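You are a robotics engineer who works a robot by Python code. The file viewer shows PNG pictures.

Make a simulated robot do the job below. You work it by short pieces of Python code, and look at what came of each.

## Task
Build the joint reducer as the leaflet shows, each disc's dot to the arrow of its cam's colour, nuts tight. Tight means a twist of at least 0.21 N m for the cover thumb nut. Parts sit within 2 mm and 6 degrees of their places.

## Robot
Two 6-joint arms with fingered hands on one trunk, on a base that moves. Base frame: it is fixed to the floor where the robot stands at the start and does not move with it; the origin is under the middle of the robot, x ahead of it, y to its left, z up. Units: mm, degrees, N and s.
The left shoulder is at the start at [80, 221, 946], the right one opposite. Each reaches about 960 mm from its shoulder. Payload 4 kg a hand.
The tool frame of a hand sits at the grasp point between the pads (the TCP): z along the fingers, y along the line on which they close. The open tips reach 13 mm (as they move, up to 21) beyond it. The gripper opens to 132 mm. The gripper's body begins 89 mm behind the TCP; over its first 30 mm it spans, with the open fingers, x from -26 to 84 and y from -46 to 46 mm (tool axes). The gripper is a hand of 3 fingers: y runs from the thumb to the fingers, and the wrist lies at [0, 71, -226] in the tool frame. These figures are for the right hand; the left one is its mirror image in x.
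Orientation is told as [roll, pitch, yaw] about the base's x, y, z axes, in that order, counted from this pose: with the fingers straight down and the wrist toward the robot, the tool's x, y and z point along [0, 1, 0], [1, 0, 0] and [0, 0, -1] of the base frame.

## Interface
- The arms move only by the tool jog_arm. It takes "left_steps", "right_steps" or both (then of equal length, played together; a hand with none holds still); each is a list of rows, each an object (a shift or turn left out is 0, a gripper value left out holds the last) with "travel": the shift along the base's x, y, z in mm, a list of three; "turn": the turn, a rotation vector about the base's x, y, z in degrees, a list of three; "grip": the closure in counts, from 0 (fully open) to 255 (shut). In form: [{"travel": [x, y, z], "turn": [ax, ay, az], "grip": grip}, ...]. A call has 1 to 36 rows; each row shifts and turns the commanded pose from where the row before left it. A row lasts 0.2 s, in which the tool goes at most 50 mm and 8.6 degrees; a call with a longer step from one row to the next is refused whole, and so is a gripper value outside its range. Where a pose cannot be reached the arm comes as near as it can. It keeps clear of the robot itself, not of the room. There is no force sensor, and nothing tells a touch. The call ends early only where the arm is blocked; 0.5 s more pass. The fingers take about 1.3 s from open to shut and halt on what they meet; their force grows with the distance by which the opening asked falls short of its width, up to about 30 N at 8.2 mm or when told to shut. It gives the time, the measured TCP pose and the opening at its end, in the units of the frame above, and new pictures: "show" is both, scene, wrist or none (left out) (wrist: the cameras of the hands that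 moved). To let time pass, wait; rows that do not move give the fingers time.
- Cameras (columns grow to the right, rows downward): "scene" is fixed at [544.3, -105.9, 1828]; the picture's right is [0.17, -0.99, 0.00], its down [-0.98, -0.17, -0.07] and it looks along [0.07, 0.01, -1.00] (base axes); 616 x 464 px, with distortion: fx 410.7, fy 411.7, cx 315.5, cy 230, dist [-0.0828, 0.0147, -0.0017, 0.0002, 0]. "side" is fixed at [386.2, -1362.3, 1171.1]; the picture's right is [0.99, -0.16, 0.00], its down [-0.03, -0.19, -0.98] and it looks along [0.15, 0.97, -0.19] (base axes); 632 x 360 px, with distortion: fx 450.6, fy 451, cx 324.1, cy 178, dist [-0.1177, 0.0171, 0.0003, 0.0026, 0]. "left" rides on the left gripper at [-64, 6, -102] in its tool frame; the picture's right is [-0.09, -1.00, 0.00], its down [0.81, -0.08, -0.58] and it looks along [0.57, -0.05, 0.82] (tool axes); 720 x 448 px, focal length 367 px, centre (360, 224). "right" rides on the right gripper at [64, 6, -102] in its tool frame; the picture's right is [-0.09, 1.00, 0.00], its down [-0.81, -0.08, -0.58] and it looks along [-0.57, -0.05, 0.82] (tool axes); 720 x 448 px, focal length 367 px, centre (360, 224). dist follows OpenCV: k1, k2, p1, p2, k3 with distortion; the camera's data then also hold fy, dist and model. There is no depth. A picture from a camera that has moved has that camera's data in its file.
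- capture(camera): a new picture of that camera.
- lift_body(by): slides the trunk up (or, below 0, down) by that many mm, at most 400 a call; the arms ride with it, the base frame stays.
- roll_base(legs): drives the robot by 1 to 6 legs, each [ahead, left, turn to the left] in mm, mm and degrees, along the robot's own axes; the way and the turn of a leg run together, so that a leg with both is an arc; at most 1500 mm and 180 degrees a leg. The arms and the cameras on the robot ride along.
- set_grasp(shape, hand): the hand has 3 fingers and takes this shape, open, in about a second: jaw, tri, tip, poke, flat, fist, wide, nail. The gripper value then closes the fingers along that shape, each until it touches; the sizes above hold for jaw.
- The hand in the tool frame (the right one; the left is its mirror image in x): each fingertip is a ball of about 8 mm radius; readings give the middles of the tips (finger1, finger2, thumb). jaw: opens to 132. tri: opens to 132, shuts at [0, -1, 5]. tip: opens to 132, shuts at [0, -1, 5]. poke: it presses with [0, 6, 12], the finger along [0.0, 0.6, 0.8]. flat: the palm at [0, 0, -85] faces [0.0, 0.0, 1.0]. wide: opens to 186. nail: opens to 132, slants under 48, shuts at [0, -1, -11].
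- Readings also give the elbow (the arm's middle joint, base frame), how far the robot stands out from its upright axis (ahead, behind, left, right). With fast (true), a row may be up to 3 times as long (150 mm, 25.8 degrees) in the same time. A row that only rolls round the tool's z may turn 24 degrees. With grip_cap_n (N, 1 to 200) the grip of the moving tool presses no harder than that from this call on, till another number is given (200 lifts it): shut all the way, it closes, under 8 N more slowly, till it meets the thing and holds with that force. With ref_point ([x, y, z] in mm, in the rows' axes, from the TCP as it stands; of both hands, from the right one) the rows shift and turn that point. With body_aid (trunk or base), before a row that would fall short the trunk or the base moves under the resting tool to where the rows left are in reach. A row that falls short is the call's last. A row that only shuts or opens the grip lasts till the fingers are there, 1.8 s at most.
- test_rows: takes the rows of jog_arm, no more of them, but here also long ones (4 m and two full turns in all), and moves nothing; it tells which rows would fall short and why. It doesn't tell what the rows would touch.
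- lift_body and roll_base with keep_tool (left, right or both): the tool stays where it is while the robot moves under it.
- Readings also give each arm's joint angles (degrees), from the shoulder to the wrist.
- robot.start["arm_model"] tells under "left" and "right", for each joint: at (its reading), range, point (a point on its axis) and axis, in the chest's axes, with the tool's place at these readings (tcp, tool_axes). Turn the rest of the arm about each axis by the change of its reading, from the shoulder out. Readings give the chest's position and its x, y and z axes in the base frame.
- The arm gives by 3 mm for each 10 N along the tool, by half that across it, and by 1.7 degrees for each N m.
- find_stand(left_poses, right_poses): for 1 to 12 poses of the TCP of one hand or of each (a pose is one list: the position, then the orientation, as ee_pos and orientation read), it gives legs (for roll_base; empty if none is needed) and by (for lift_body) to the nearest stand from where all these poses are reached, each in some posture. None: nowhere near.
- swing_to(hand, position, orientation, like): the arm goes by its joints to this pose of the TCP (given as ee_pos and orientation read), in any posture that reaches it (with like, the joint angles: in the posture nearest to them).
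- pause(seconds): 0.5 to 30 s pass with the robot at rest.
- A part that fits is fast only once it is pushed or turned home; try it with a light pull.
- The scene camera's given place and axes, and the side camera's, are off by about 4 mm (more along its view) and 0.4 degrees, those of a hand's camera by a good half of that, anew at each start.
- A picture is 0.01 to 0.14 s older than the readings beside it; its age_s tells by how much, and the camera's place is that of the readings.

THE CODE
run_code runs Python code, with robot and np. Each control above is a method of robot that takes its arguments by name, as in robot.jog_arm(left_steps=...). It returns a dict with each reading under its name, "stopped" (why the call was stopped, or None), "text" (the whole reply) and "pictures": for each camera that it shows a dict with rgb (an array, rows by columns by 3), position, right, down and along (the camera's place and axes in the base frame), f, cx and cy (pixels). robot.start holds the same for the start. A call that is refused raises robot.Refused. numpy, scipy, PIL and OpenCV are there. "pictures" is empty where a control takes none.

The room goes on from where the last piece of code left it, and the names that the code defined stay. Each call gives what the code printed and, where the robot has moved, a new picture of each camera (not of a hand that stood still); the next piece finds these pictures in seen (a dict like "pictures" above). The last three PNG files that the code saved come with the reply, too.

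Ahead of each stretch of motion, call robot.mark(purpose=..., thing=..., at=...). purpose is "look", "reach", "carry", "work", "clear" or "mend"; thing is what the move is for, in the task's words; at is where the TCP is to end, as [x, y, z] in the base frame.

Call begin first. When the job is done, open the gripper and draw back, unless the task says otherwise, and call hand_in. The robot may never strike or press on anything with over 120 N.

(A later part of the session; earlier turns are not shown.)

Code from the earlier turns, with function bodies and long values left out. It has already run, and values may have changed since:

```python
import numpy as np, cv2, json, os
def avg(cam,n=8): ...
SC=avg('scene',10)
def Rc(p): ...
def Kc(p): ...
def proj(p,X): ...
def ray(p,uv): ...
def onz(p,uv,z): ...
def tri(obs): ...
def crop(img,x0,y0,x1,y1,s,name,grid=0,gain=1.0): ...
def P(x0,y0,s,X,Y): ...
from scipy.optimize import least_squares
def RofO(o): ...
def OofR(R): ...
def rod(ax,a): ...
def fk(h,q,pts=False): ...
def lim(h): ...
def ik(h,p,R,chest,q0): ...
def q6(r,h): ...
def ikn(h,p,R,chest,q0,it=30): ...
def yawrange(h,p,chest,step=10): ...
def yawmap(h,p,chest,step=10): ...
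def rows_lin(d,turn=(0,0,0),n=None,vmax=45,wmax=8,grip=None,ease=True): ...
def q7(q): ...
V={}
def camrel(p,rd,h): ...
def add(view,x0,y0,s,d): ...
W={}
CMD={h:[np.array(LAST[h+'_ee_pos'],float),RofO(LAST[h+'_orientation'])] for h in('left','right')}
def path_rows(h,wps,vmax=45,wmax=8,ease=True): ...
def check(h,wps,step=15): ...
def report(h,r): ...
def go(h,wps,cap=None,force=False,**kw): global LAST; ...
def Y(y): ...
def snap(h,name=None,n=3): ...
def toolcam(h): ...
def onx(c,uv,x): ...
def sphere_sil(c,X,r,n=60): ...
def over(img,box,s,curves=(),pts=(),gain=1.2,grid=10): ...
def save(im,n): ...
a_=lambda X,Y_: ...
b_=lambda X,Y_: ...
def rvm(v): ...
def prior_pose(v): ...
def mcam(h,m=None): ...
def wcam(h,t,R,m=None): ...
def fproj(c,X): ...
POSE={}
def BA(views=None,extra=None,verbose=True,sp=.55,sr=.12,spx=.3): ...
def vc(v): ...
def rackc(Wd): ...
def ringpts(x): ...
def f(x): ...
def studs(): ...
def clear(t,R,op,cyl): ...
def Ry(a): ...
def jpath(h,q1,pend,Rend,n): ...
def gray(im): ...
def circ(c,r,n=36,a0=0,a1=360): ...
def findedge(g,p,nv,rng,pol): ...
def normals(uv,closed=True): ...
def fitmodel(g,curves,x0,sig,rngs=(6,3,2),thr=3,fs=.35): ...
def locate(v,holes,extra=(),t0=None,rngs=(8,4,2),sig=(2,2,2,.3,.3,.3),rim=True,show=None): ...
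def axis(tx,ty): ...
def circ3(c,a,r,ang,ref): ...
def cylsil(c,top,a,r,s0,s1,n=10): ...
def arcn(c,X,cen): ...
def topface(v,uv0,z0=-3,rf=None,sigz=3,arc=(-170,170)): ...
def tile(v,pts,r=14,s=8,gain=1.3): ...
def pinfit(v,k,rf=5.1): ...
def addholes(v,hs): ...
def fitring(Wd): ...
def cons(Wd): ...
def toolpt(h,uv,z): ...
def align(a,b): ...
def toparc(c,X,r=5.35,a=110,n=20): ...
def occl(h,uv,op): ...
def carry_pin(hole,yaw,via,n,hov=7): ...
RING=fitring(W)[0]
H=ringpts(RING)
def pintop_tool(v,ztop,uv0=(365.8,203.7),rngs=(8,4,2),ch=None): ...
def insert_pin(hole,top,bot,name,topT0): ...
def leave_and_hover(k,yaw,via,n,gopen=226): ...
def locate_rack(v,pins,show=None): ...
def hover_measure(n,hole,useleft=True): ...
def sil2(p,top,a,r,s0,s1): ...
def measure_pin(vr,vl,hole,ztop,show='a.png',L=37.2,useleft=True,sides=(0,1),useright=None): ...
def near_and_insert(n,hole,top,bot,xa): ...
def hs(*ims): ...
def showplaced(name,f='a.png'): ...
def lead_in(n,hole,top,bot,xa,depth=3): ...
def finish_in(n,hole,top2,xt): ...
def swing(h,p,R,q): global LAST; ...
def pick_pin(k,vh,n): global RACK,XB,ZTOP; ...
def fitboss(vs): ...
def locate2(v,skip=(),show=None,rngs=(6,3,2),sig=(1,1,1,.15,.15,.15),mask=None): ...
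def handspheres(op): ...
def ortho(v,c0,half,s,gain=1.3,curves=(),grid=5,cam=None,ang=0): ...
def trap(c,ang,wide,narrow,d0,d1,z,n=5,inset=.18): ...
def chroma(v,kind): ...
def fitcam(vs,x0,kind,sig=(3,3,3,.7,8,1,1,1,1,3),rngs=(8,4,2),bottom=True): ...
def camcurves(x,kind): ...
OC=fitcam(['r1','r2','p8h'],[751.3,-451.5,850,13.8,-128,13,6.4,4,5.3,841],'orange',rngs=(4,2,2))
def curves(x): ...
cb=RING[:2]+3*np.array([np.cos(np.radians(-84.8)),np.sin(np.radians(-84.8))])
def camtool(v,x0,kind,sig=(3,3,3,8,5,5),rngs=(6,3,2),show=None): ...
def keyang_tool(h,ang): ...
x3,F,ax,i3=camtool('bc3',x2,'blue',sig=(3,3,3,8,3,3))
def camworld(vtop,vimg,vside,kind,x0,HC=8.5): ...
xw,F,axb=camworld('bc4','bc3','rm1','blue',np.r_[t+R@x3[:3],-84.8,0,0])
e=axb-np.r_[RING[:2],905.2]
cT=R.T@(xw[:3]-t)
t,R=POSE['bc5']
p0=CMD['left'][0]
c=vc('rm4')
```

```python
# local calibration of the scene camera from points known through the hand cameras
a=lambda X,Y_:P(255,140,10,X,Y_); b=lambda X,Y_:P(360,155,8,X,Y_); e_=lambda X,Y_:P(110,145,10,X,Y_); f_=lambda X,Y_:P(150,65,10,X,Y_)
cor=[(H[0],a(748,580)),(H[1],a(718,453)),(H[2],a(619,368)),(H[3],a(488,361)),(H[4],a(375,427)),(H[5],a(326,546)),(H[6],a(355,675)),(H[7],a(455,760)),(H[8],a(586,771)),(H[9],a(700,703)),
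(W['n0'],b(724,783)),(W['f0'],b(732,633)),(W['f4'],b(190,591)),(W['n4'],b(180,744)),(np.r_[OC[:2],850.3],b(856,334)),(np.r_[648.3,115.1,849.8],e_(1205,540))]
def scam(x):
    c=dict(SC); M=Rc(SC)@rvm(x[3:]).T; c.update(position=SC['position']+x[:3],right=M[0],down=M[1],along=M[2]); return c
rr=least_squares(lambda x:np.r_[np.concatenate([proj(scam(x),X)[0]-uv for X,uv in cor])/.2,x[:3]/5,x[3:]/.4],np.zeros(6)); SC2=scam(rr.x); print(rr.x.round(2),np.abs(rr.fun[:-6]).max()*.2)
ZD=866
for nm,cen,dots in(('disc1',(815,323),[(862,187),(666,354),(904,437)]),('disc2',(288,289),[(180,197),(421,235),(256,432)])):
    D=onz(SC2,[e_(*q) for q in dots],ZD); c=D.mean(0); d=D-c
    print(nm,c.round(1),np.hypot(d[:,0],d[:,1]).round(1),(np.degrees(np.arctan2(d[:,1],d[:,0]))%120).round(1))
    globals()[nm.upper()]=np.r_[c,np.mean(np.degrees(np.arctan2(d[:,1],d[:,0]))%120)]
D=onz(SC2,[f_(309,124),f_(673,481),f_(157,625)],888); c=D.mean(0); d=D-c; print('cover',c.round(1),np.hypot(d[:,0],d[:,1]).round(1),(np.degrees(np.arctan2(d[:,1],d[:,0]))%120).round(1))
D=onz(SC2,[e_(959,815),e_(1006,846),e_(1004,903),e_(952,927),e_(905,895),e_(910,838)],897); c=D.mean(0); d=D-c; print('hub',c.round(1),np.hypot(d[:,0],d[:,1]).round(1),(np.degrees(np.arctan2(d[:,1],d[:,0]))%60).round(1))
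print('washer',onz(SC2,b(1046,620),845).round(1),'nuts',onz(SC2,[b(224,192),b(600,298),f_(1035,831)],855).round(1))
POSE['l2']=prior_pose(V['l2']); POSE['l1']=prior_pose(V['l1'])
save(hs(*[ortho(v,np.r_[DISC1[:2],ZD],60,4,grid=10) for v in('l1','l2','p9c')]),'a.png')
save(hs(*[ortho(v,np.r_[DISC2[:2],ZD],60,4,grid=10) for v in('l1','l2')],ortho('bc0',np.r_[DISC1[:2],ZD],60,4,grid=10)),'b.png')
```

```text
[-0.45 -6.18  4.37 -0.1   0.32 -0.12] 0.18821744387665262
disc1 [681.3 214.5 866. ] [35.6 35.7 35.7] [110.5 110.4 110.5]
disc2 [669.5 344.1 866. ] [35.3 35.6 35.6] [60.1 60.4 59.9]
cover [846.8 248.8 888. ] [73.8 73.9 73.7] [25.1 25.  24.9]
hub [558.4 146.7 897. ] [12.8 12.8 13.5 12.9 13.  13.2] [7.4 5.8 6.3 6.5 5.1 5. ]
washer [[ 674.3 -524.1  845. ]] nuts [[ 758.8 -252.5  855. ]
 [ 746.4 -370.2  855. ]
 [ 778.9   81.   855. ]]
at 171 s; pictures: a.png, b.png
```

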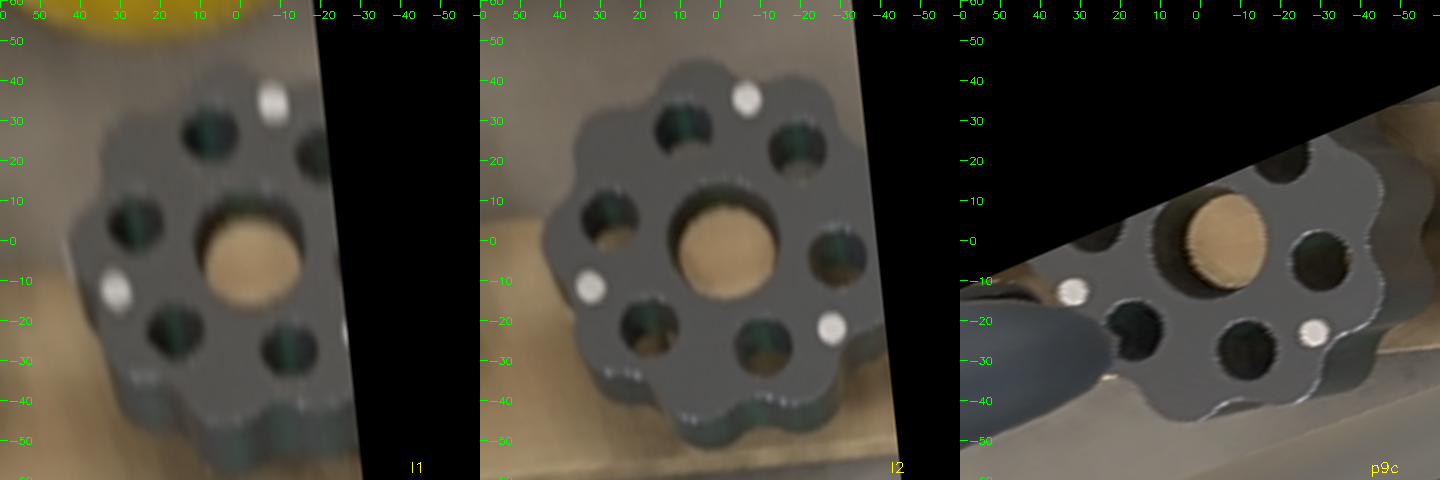

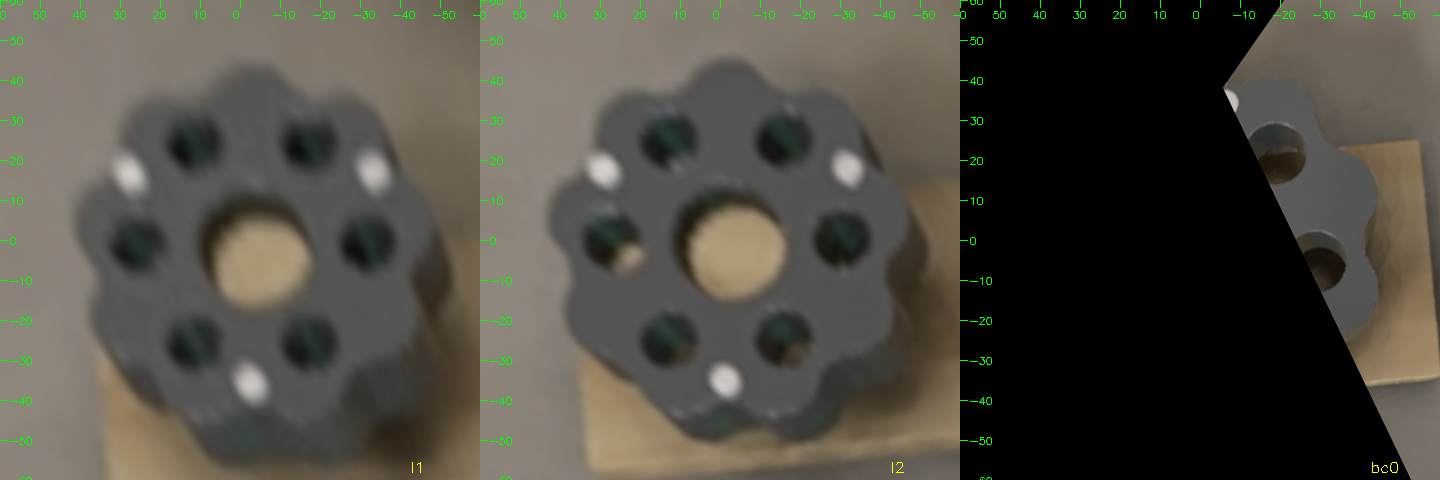

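```python
p0=CMD['left'][0]; LB=np.array([-0.8,-0.8,1.8]); R=Y(240); tp=np.r_[DISC2[:2],912]-LB
go('left',[(p0+[0,0,22],None,None,11),(p0+[0,0,62],None,None,25)])
robot.mark(purpose='reach',thing='first disc',at=[669,344,872])
go('left',[([680,60,957],Y(205),150),([674,230,945],Y(225),55),(tp,R,55,35)])
snap('left','d0',6); snap('right','rm5',6); POSE['rm5']=POSE['rm1']; c=vc('rm5'); POSE['d0']=prior_pose(V['d0'])
save(over(V['rm5']['rgb'],(250,140,510,310),5,[fproj(c,circ(H[i]+[0,0,29],5.1)) for i in range(10)]+[fproj(c,circ(np.r_[cb,RING[2]+10.55],13.86))],gain=1.4),'a.png')
save(ortho('d0',np.r_[DISC2[:2],ZD],60,8,grid=10),'b.png')
```

```text
left t 172.2 stopped None pos [683.1, -71.4, 957.7] ori [-0.3, -0.1, -165.9] d [-1.9  1.3  1.2] [ 0.27  0.17 -0.08] open 28.4 tips [[-12.0, 21.8, 4.9], [12.0, 23.0, 4.7], [-0.1, -24.2, 5.3]]
left t 175.9 stopped None pos [669.1, 345.2, 913.8] ori [-0.2, -0.1, -120.1] d [-1.2  0.3  3.6] [ 0.01  0.22 -0.1 ] open 103.6 tips [[-12.0, 59.8, 5.0], [11.8, 60.2, 4.7], [0.0, -61.3, 4.0]]
at 176 s; pictures: scene, left, side, a.png, b.png
```

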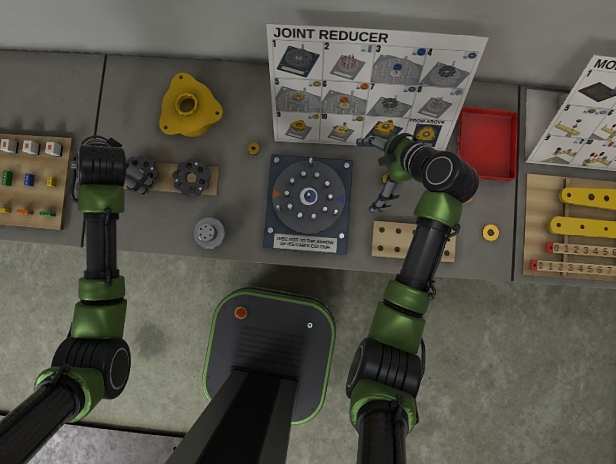

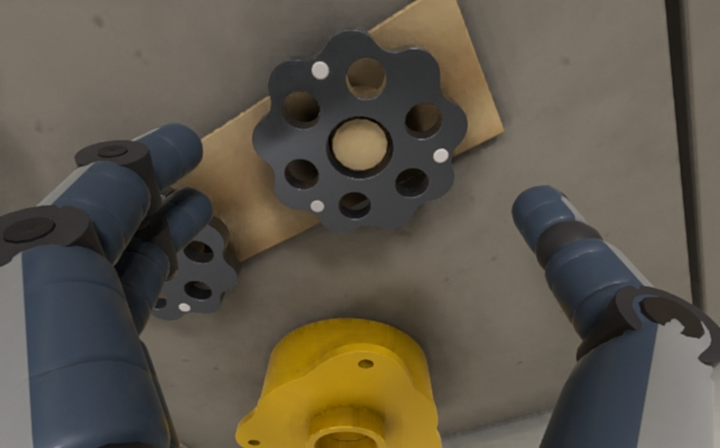

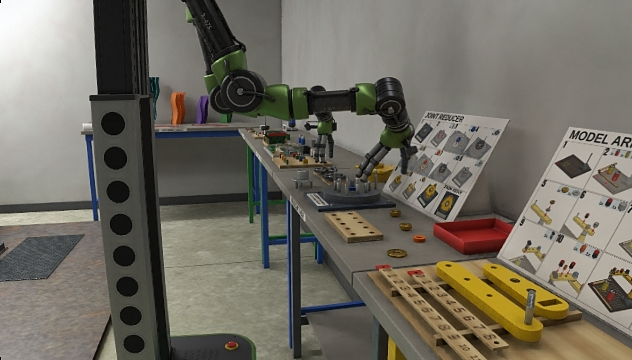

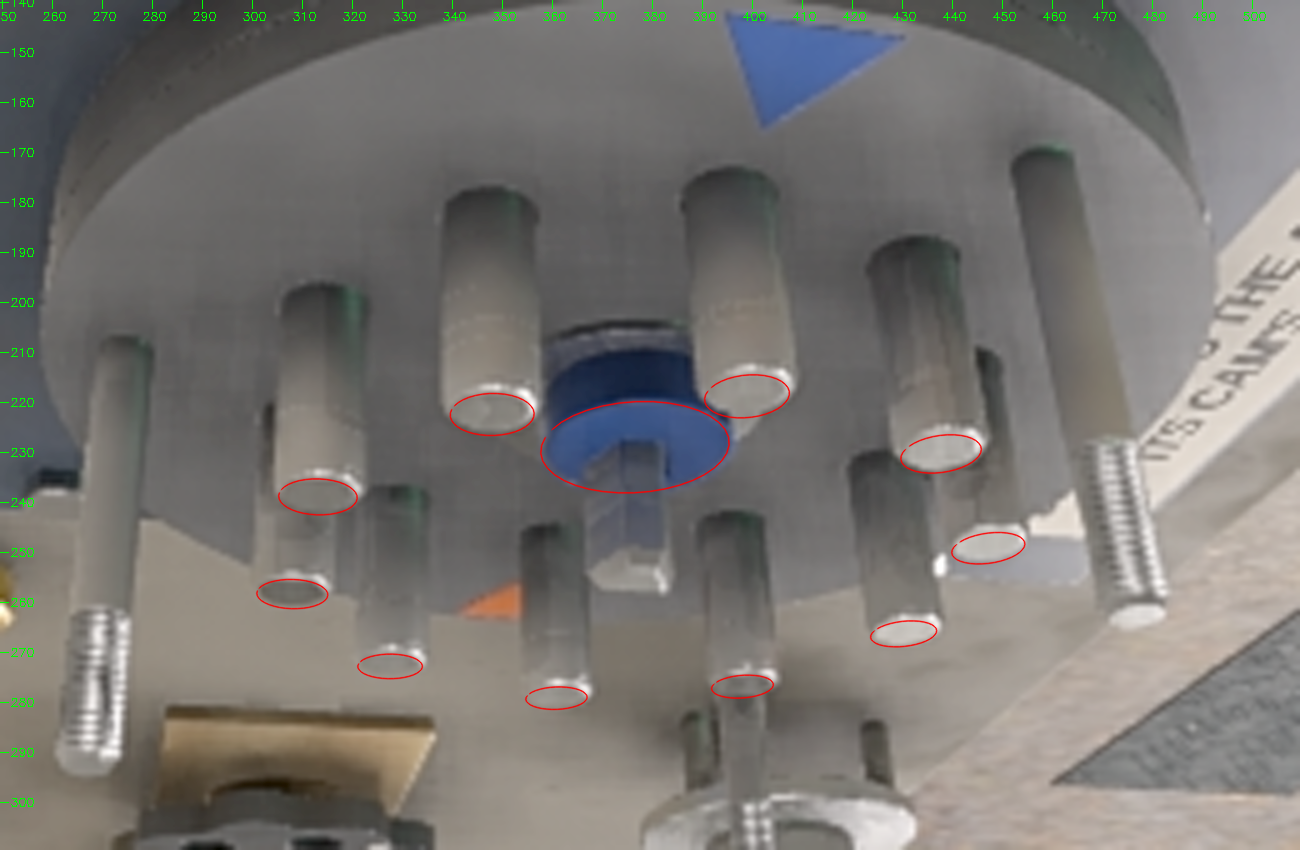

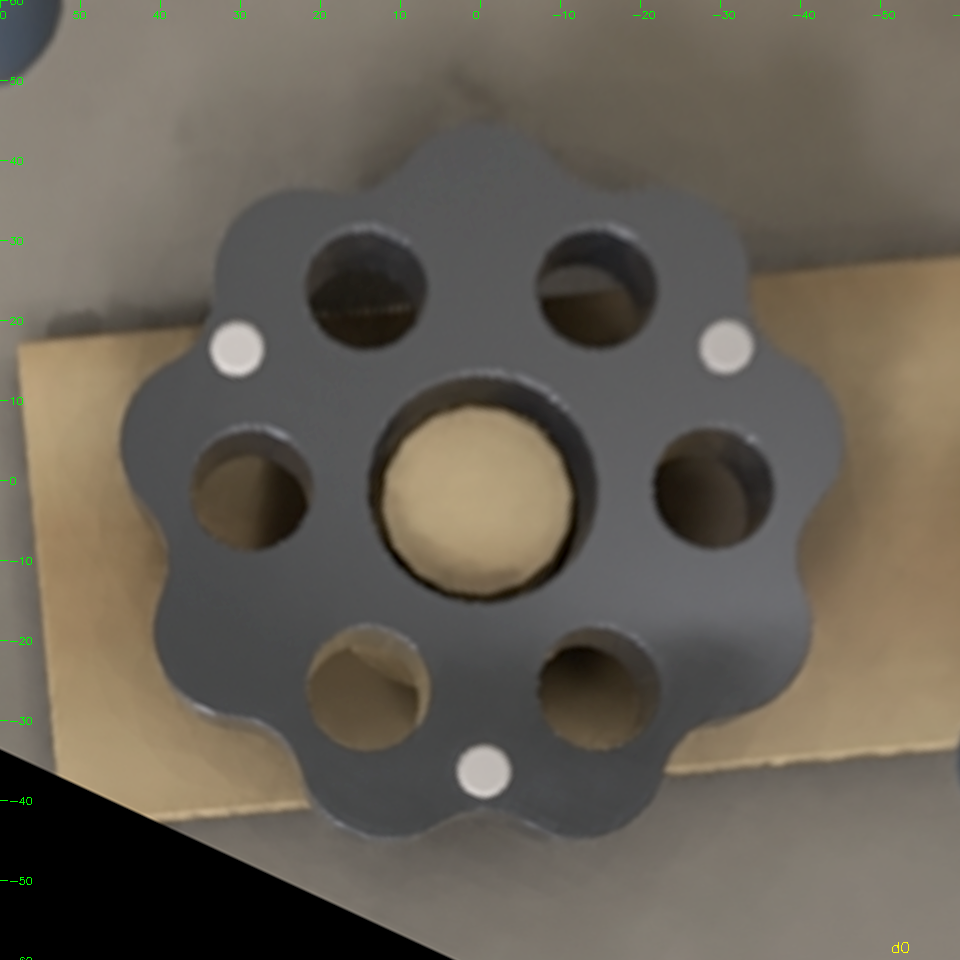

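```python
def cyc(e,d,n=108,Rp=50):
    t=np.linspace(0,2*np.pi,n,endpoint=False); x=Rp*np.cos(t)-e*np.cos(10*t); y=Rp*np.sin(t)-e*np.sin(10*t)
    dx=-Rp*np.sin(t)+10*e*np.sin(10*t); dy=Rp*np.cos(t)-10*e*np.cos(10*t); L=np.hypot(dx,dy)
    return np.c_[x-d*dy/L,y+d*dx/L,0*t]
def discgeo(G):
    e,d,rp,rh,rc,rd=G
    hs_=[(circ([rp*np.cos(a),rp*np.sin(a),0],rh,20),np.array([rp*np.cos(a),rp*np.sin(a),0])) for a in np.radians(30+60*np.arange(6))]
    ds_=[(circ([rd*np.cos(a),rd*np.sin(a),0.3],3.3,12),np.array([rd*np.cos(a),rd*np.sin(a),0.3])) for a in np.radians(120*np.arange(3))]
    return cyc(e,d),hs_,circ([0,0,0],rc,36),ds_
def closedn(uv):
    t=np.roll(uv,-1,0)-np.roll(uv,1,0); n=np.c_[t[:,1],-t[:,0]]; n/=np.linalg.norm(n,axis=1)[:,None]
    return -n if ((uv-uv.mean(0))*n).sum()<0 else n
def fitdisc(views,x0,sig,rngs=(4,2,2),masks=None,show=None,outer=True):
    """views: list of (cam, image, hand or None, opening); x = centre(3), angle, tilts(2), geometry(6)"""
    def geo(x):
        F=rvm([x[4],x[5],0])@rvm([0,0,x[3]]); T=lambda X:X@F.T+x[:3]; o,hs_,c_,ds_=discgeo(x[6:12]); return T(o),[(T(a),T(b)) for a,b in hs_],T(c_),[(T(a),T(b)) for a,b in ds_]
    K=[];GG=[gray(v[1]) for v in views]
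    o,hs_,c_,ds_=geo(np.array(x0,float))
    for j,(cam,im,h,op) in enumerate(views):
        def vis(X):
            uv=fproj(cam,X); ok=(uv[:,0]>6)&(uv[:,0]<714)&(uv[:,1]>6)&(uv[:,1]<442)
            if h: ok&=~occl(h,uv,op)
            if masks and masks[j]: ok&=masks[j](uv)
            return ok
        nw=np.c_[closedn(o[:,:2]),np.zeros(len(o))]; far=((o-cam['position'])*nw).sum(1)>0
        K.append((vis(o)&far,[vis(a) for a,b in hs_],vis(c_),[vis(a) for a,b in ds_]))
    def curves(x):
        o,hs_,c_,ds_=geo(x); out=[]
        for (cam,im,h,op),k,g in zip(views,K,GG):
            def ad(X,ok,pol):
                uv=fproj(cam,X); n=closedn(uv)
                if ok.any(): out.append((uv[ok],pol,n[ok],g))
            if outer: ad(o,k[0],0)
            for (a,b),ok in zip(hs_,k[1]): ad(a,ok,0)
            ad(c_,k[2],0)
            for (a,b),ok in zip(ds_,k[3]): ad(a,ok,-1)
        return out
    x,info=fitmodel(None,curves,x0,sig,rngs,thr=2); print('disc',x.round(2),info['n'],info['inl'],round(info['rms'],2))
    return x,geo(x)
def dview(v): return (vc(v),V[v]['rgb'],V[v]['hand'],V[v]['rd'][V[v]['hand']+'_opening'])
def dcurves(geo): o,hs_,c_,ds_=geo; cl=lambda X:np.r_[X,X[:1]]; return [cl(o),cl(c_)]+[cl(a) for a,b in hs_+ds_]
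x0=np.r_[DISC2[:2]+[-0.7,-0.5],866,60.3,0,0,2.6,7.4,29,7.6,14.3,35.3]
xd,geo=fitdisc([dview('d0')],x0,[2,2,.01,3,.1,.1,.5,1,1,.5,.5,1])
save(ortho('d0',xd[:3],55,9,curves=dcurves(geo),grid=10),'a.png')
xd2,geo2=fitdisc([dview('d0'),dview('l2')],xd,[2,2,3,3,.1,.1,.5,1,1,.5,.5,1],rngs=(5,3,2))
```

```text
disc [6.6834e+02 3.4378e+02 8.6600e+02 6.0260e+01 2.0000e-02 3.0000e-02
 2.9500e+00 7.0700e+00 2.8870e+01 7.5700e+00 1.4270e+01 3.5240e+01] 249 222 0.25
disc [ 6.6871e+02  3.4359e+02  8.6516e+02  6.0250e+01 -3.0000e-02  2.0000e-02
  2.9900e+00  6.8500e+00  2.9020e+01  7.6100e+00  1.4350e+01  3.5450e+01] 498 324 0.28
at 176 s; pictures: a.png
```

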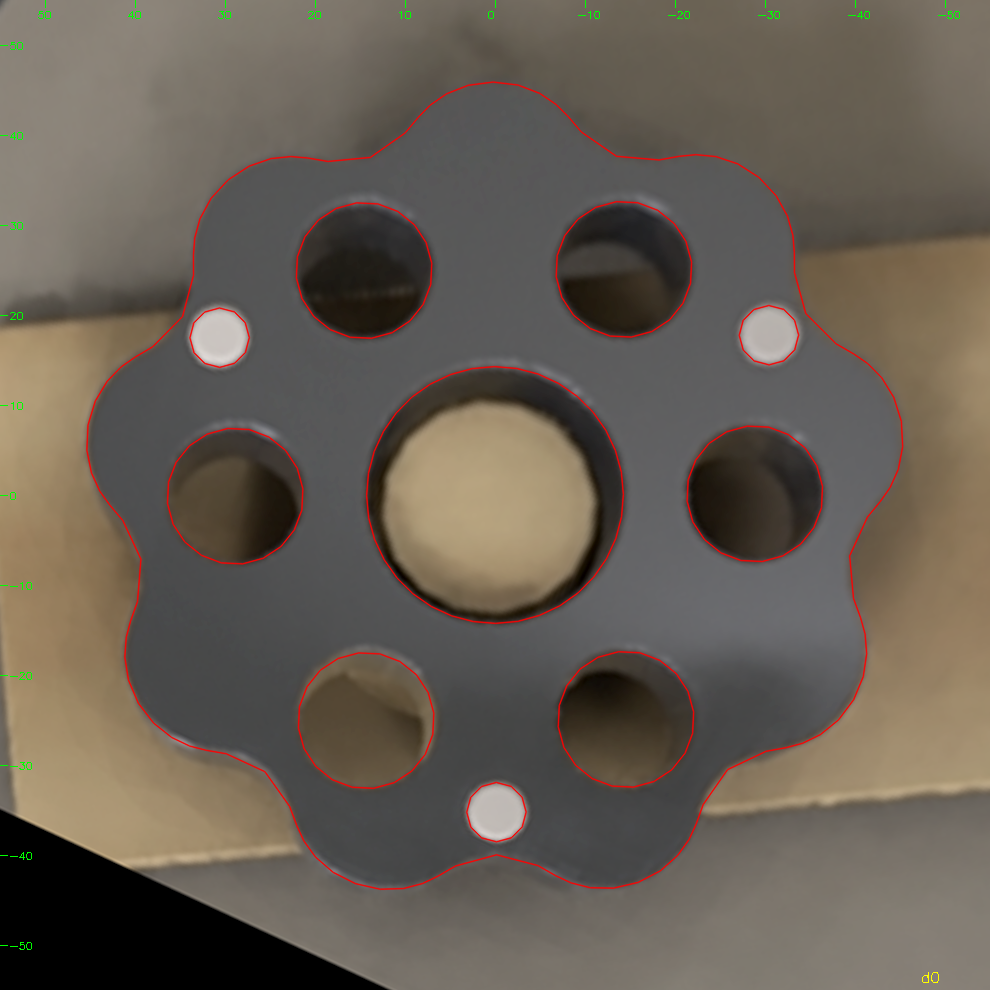

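```python
DG=np.array([3.0,6.85,29.0,7.61,14.35,35.45]); xd=xd2.copy(); xd[6:]=DG
t,R=POSE['d0']; X=R.T@(xd[:3]-t); print(X.round(2)); d=R@(X-np.array([0,-0.8,6.6])); p0=CMD['left'][0]
Rn=rvm([0,0,xd[3]+180-(OofR(R)[2]%360)])@CMD['left'][1]
go('left',[(p0+[d[0],d[1],d[2]+14],Rn,None,16),(p0+d,None,None,7)])
snap('left','d1',6)
def disctool(v,x0,sig=(2,2,2,3,2,2),rngs=(6,3,2)):
    h=V[v]['hand']; m=mcam(h); x,geo=fitdisc([(m,V[v]['rgb'],h,V[v]['rd'][h+'_opening'])],np.r_[x0[:6],DG],list(sig)+[.001]*6,rngs)
    return x,over(V[v]['rgb'],(190,70,540,320),3,[fproj(m,c) for c in dcurves(geo)],gain=1.5,grid=20)
# in the tool frame the disc's normal points along +z too; the outline is mirror symmetric about a dot
xt,im=disctool('d1',[0,-0.8,6.6,-90,0,0],sig=(2,2,2,3,.3,.3)); save(im,'a.png')
```

```text
[ 0.72  1.29 47.99]
left t 177.2 stopped None pos [667.9, 343.4, 870.4] ori [-0.3, -0.1, -119.5] d [-1.9  0.7  1.6] [0.06 0.31 0.15] open 103.6 tips [[-12.0, 59.8, 5.0], [11.8, 60.2, 4.7], [0.0, -61.3, 4.0]]
disc [  0.17  -0.8    6.59 -89.93   0.19   0.1    3.     6.85  29.     7.61
  14.35  35.45] 244 200 0.29
at 177 s; pictures: scene, left, side, a.png
```

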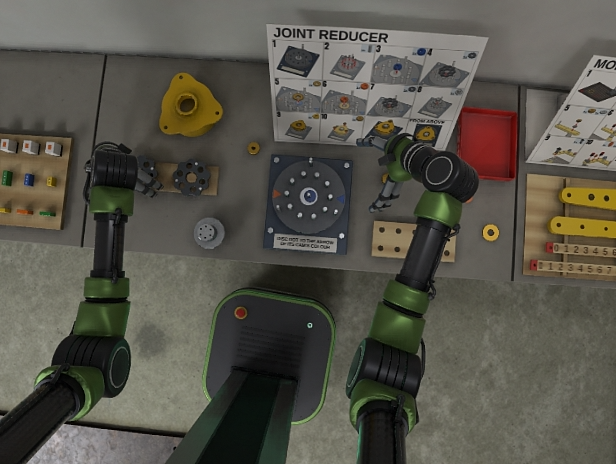

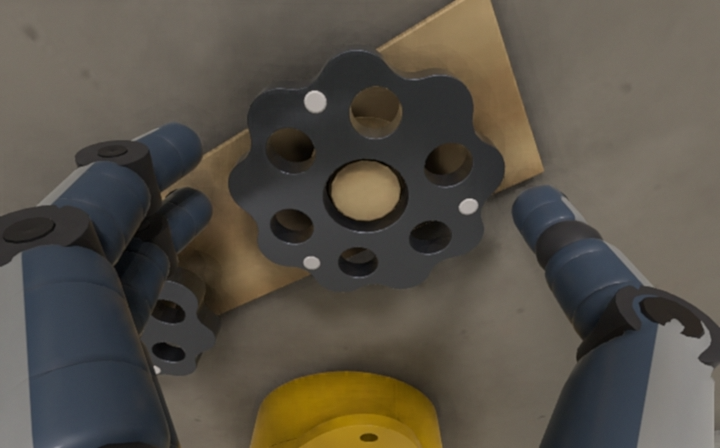

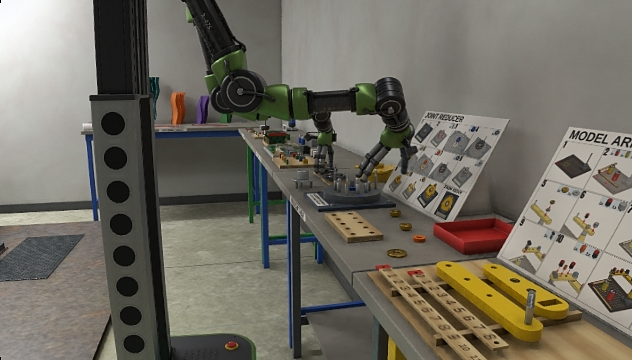

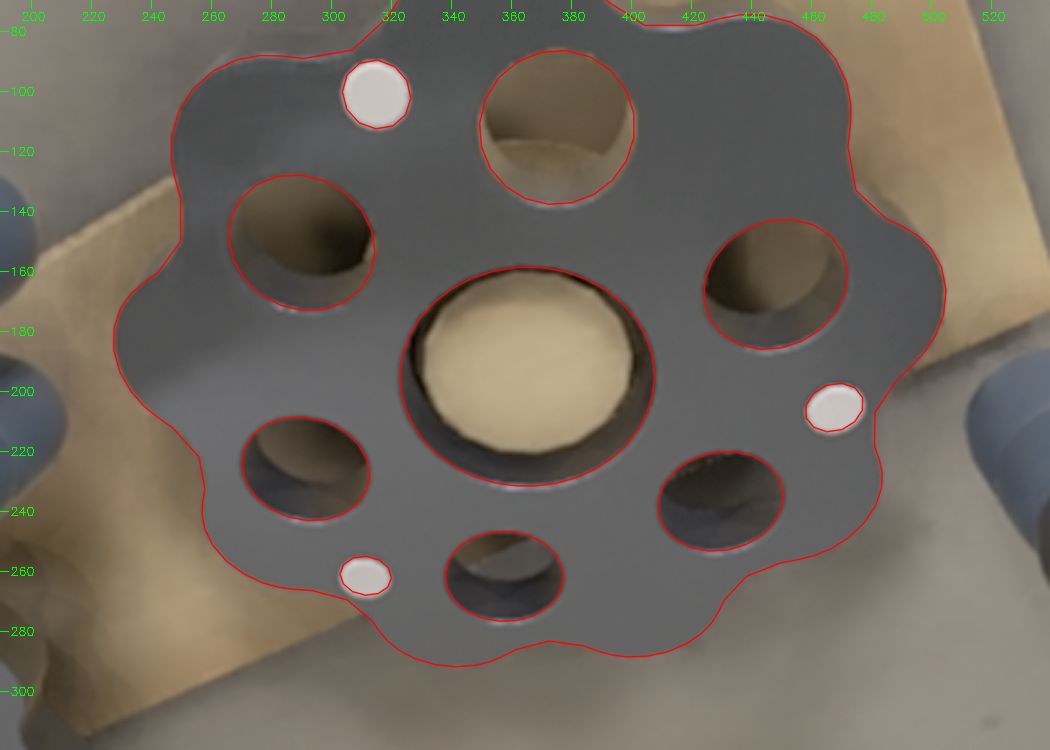

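```python
go('left',[(CMD['left'][0],None,255)],cap=14)
robot.mark(purpose='carry',thing='first disc',at=[682,-75,917])
go('left',[(CMD['left'][0]+[0,0,16],None,None,6)],ease=False)
snap('left','d2',6); xt2,im=disctool('d2',xt); save(im,'a.png')
```

```text
left t 179.0 stopped None pos [668.0, 343.5, 870.5] ori [-0.3, 0.0, -119.5] d [-1.8  0.8  1.7] [0.15 0.26 0.15] open 76.1 tips [[-12.2, 45.4, 4.4], [11.3, 48.0, 5.4], [-0.3, -47.0, 3.3]]
left t 180.1 stopped None pos [668.3, 343.4, 885.3] ori [-0.3, -0.1, -119.4] d [-1.5  0.7  0.5] [0.06 0.31 0.25] open 67.2 tips [[-12.1, 41.9, 4.7], [12.4, 44.3, 4.4], [0.1, -42.5, 4.2]]
disc [ -0.35  -3.7    9.76 -90.64  -4.81   0.22   3.     6.85  29.     7.61
  14.35  35.45] 218 181 0.28
at 180 s; pictures: scene, left, side, a.png
```

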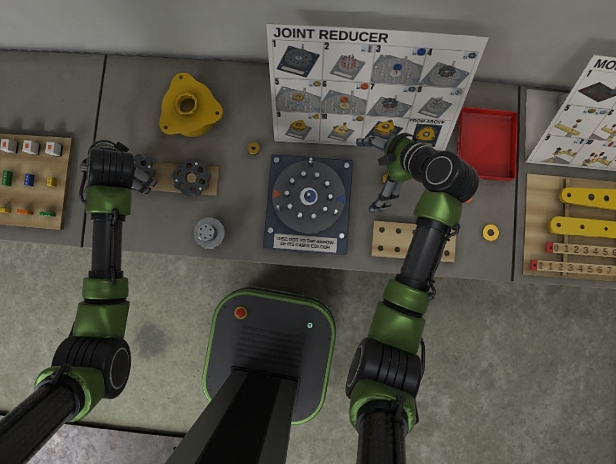

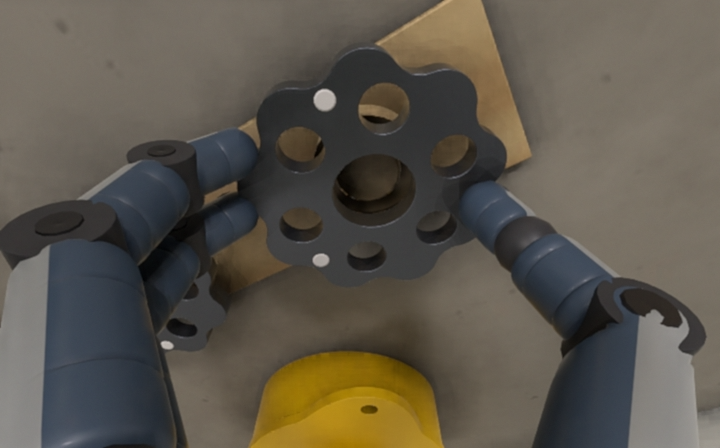

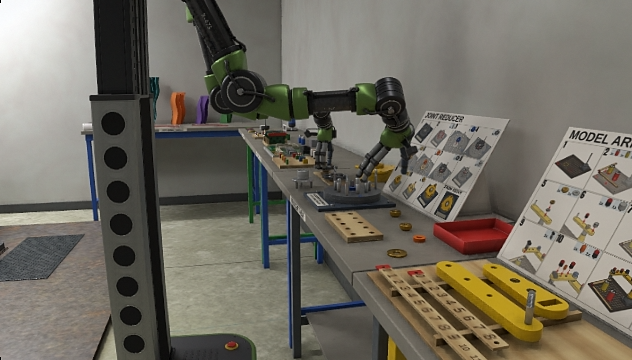

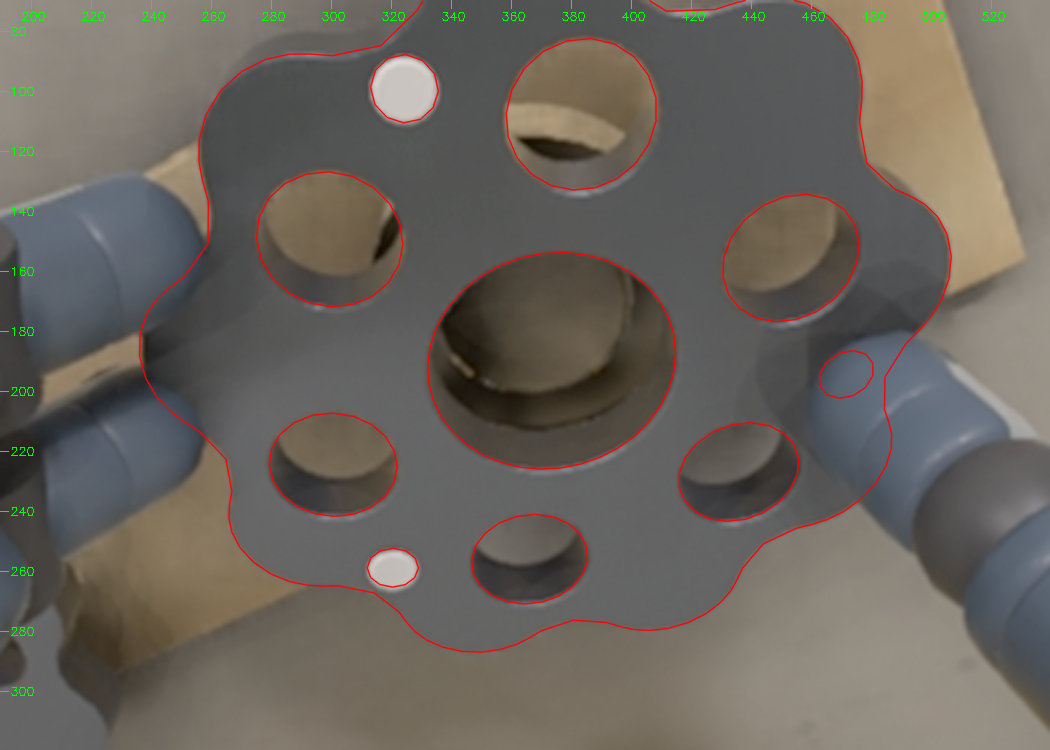

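```python
robot.mark(purpose='mend',thing='first disc',at=[668,343,867])
R=CMD['left'][1]; p0=CMD['left'][0]; sh_=R@np.array([0.4,2.6,0])
go('left',[(p0+sh_+[0,0,-4],None,None,4),(p0+sh_+[0,0,-11.5],None,None,4)],ease=False)
go('left',[(CMD['left'][0],None,68)])
snap('left','d3',6); xt3,im=disctool('d3',[0,-3.5,10.5,-90.5,0,0],sig=(3,3,3,3,1,1),rngs=(8,4,2)); save(im,'a.png')
```

```text
left t 181.3 stopped None pos [667.0, 340.9, 876.6] ori [-0.1, 0.1, -119.5] d [-1.8  0.6  3.3] [0.14 0.04 0.15] open 67.2 tips [[-12.1, 41.9, 4.7], [12.4, 44.3, 4.4], [0.1, -42.5, 4.2]]
left t 182.8 stopped None pos [667.1, 340.2, 874.5] ori [-0.3, -0.2, -119.4] d [-1.7 -0.1  1.2] [-0.03  0.36  0.25] open 96.4 tips [[-12.5, 55.6, 4.9], [12.2, 55.7, 4.8], [-0.7, -58.1, 4.0]]
disc [ 9.000e-02 -2.890e+00  9.300e+00 -9.067e+01  1.900e-01  8.000e-02
  3.000e+00  6.850e+00  2.900e+01  7.610e+00  1.435e+01  3.545e+01] 244 209 0.3
at 183 s; pictures: scene, left, side, a.png
```

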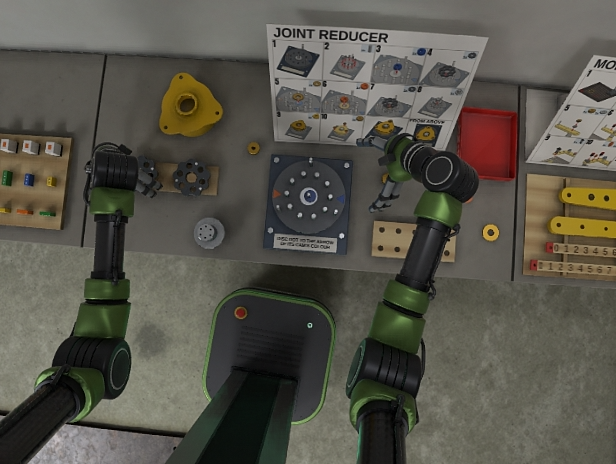

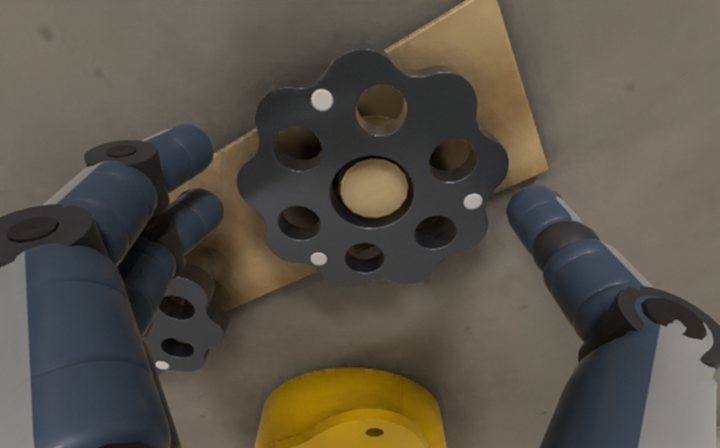

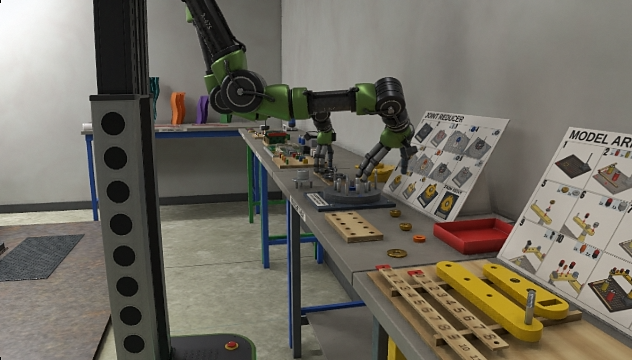

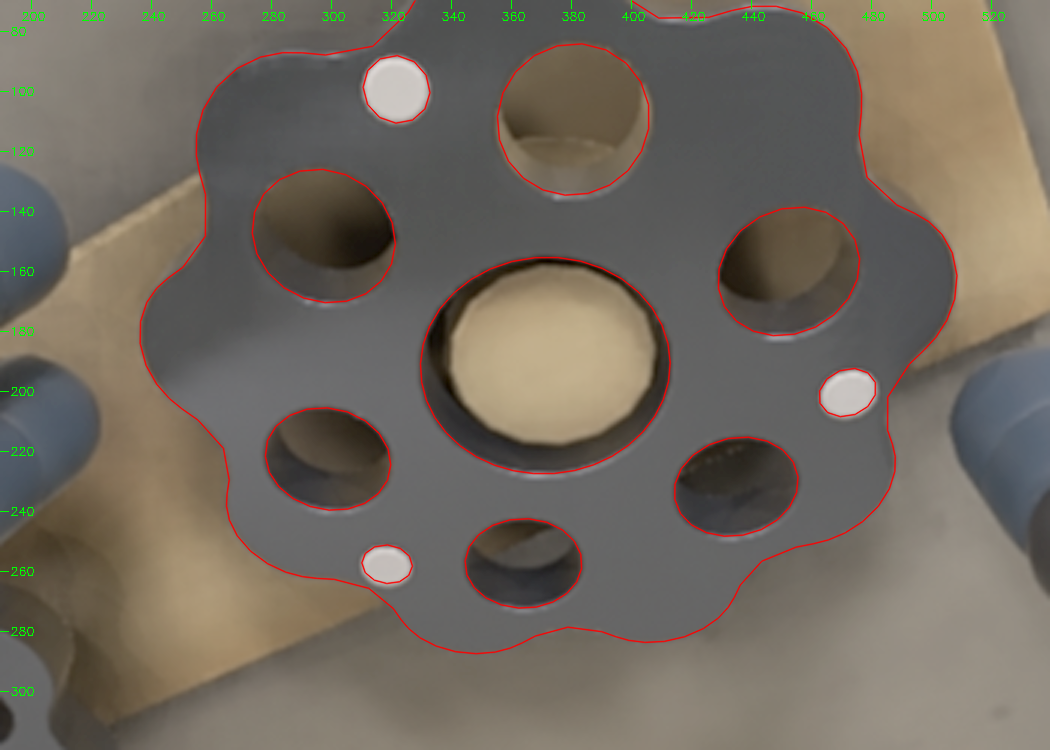

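```python
R=CMD['left'][1]; d=R@(xt3[:3]-np.array([0,-1.3,1.8])); p0=CMD['left'][0]
go('left',[(p0+d,None,None,4)],ease=False)
snap('left','d4',5); xt4,im=disctool('d4',[0,-1.3,1.8,-90.6,0,0],sig=(3,3,3,3,.5,.5))
go('left',[(CMD['left'][0],None,255)],cap=12)
robot.mark(purpose='carry',thing='first disc',at=[682,-75,917])
go('left',[(CMD['left'][0]+[0,0,14],None,None,5)],ease=False)
snap('left','d5',6); xt5,im=disctool('d5',xt4); save(im,'a.png')
```

```text
left t 183.6 stopped None pos [667.1, 341.5, 866.4] ori [-0.3, -0.2, -119.5] d [-2.6 -0.1  0.6] [-0.03  0.36  0.15] open 96.3 tips [[-12.5, 55.6, 4.9], [12.2, 55.7, 4.8], [-0.7, -58.1, 4.0]]
disc [-5.900e-01 -1.810e+00  2.090e+00 -9.068e+01  1.800e-01  3.000e-02
  3.000e+00  6.850e+00  2.900e+01  7.610e+00  1.435e+01  3.545e+01] 239 197 0.29
left t 185.0 stopped None pos [667.2, 341.9, 866.3] ori [-0.3, -0.2, -119.4] d [-2.5  0.3  0.5] [-0.03  0.36  0.25] open 78.0 tips [[-12.1, 44.0, 4.3], [11.7, 46.0, 5.4], [-0.3, -49.0, 4.6]]
left t 186.1 stopped None pos [668.4, 342.1, 880.5] ori [-0.3, -0.2, -119.5] d [-1.3  0.5  0.7] [-0.03  0.36  0.15] open 76.9 tips [[-12.1, 44.0, 4.3], [11.7, 46.0, 5.4], [-0.3, -49.0, 4.6]]
disc [ -0.5   -1.71   1.65 -90.56   0.29   0.57   3.     6.85  29.     7.61
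  14.35  35.45] 222 178 0.3
at 186 s; pictures: scene, left, side, a.png
```

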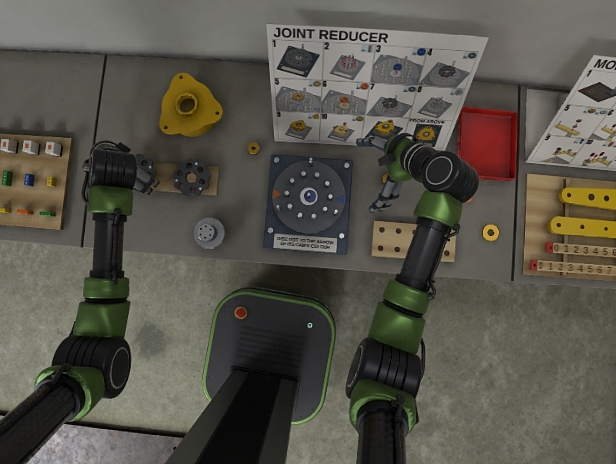

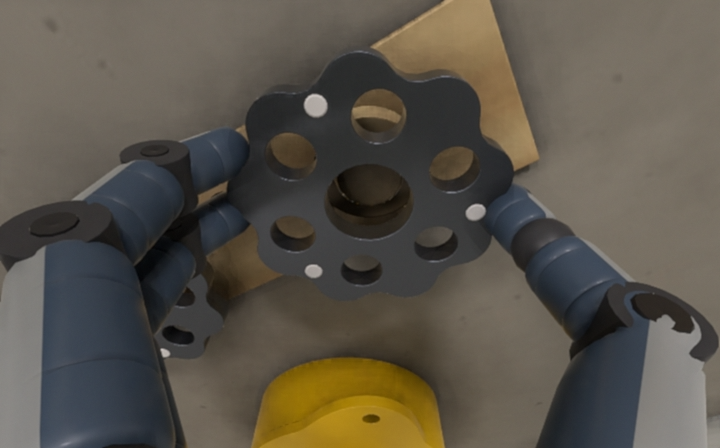

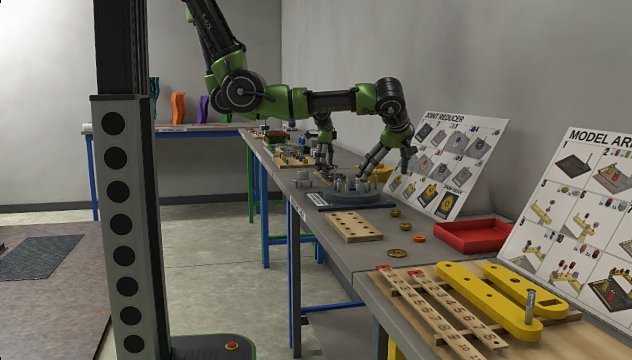

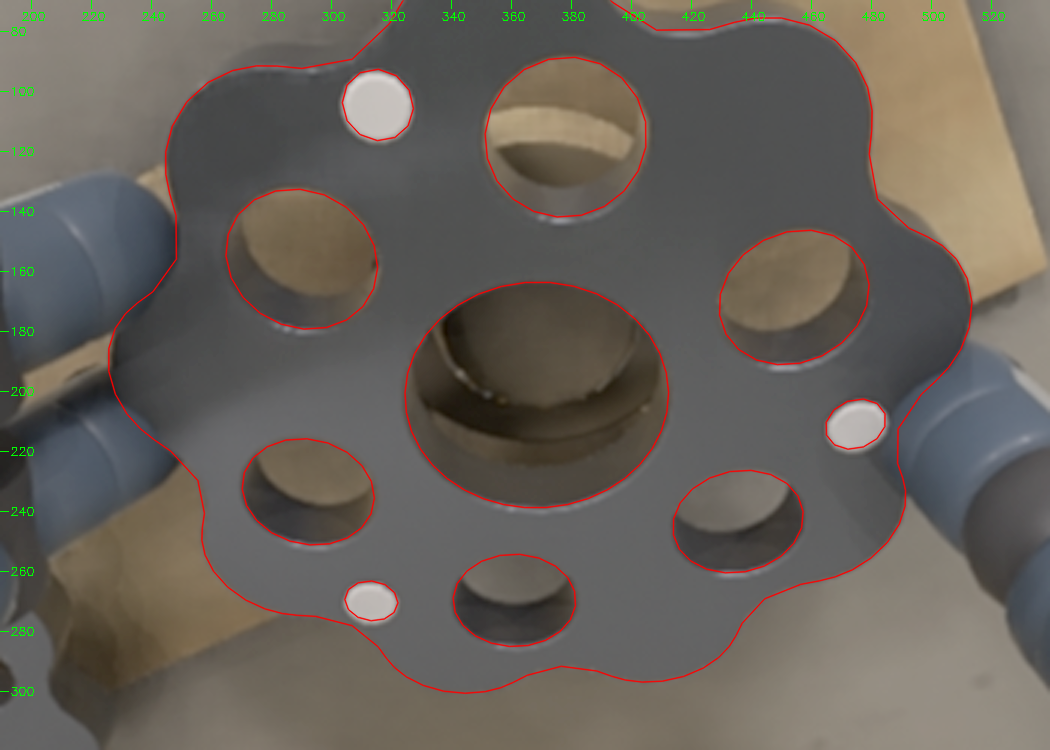

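```python
import inspect
Rd=Y(214.6); off=Rd@xt5[:3]; print(off)
tgt=np.r_[cb-off[:2],924.]-np.array([-0.5,-1,1.5]); print(tgt)
p0=CMD['left'][0]
wps=[(np.r_[p0[:2]+[0,-5],935],None,None,30),(np.r_[p0[:2]+[2,-50],965],Y(237),None,45),(np.r_[tgt[:2]+[0,40],965],Y(216),None,48),(np.r_[tgt[:2],955],Rd,None,30),(tgt,Rd,None,14)]
print(check('left',wps))
robot.mark(purpose='carry',thing='first disc',at=[float(a) for a in tgt])
r=go('left',wps,cap=12)
snap('left','d1h'); snap('right','d1m')
x,im=disctool('d1h',xt5); save(im,'a.png'); save(V['d1h']['rgb'],'b.png'); save(V['d1m']['rgb'],'c.png')
```

```text
[ 1.1214493   1.38507821 -1.65491293]
[681.89832715 -75.25531347 922.5       ]
(np.float64(27.9), np.float64(0.0), array([ -40.,   23.,   67.,  -39.,  -81., -103.]))
left t 190.4 stopped None pos [679.4, -74.6, 922.3] ori [0.0, -0.1, -145.3] d [-2.5  0.7 -0.2] [-0.06  0.08  0.1 ] open 76.0 tips [[-12.1, 44.0, 4.3], [11.7, 46.0, 5.4], [-0.3, -49.0, 4.6]]
disc [ -0.47  -1.59   1.69 -90.62   0.44   0.11   3.     6.85  29.     7.61
  14.35  35.45] 231 162 0.3
at 190 s; pictures: scene, left, side, a.png, b.png, c.png
```

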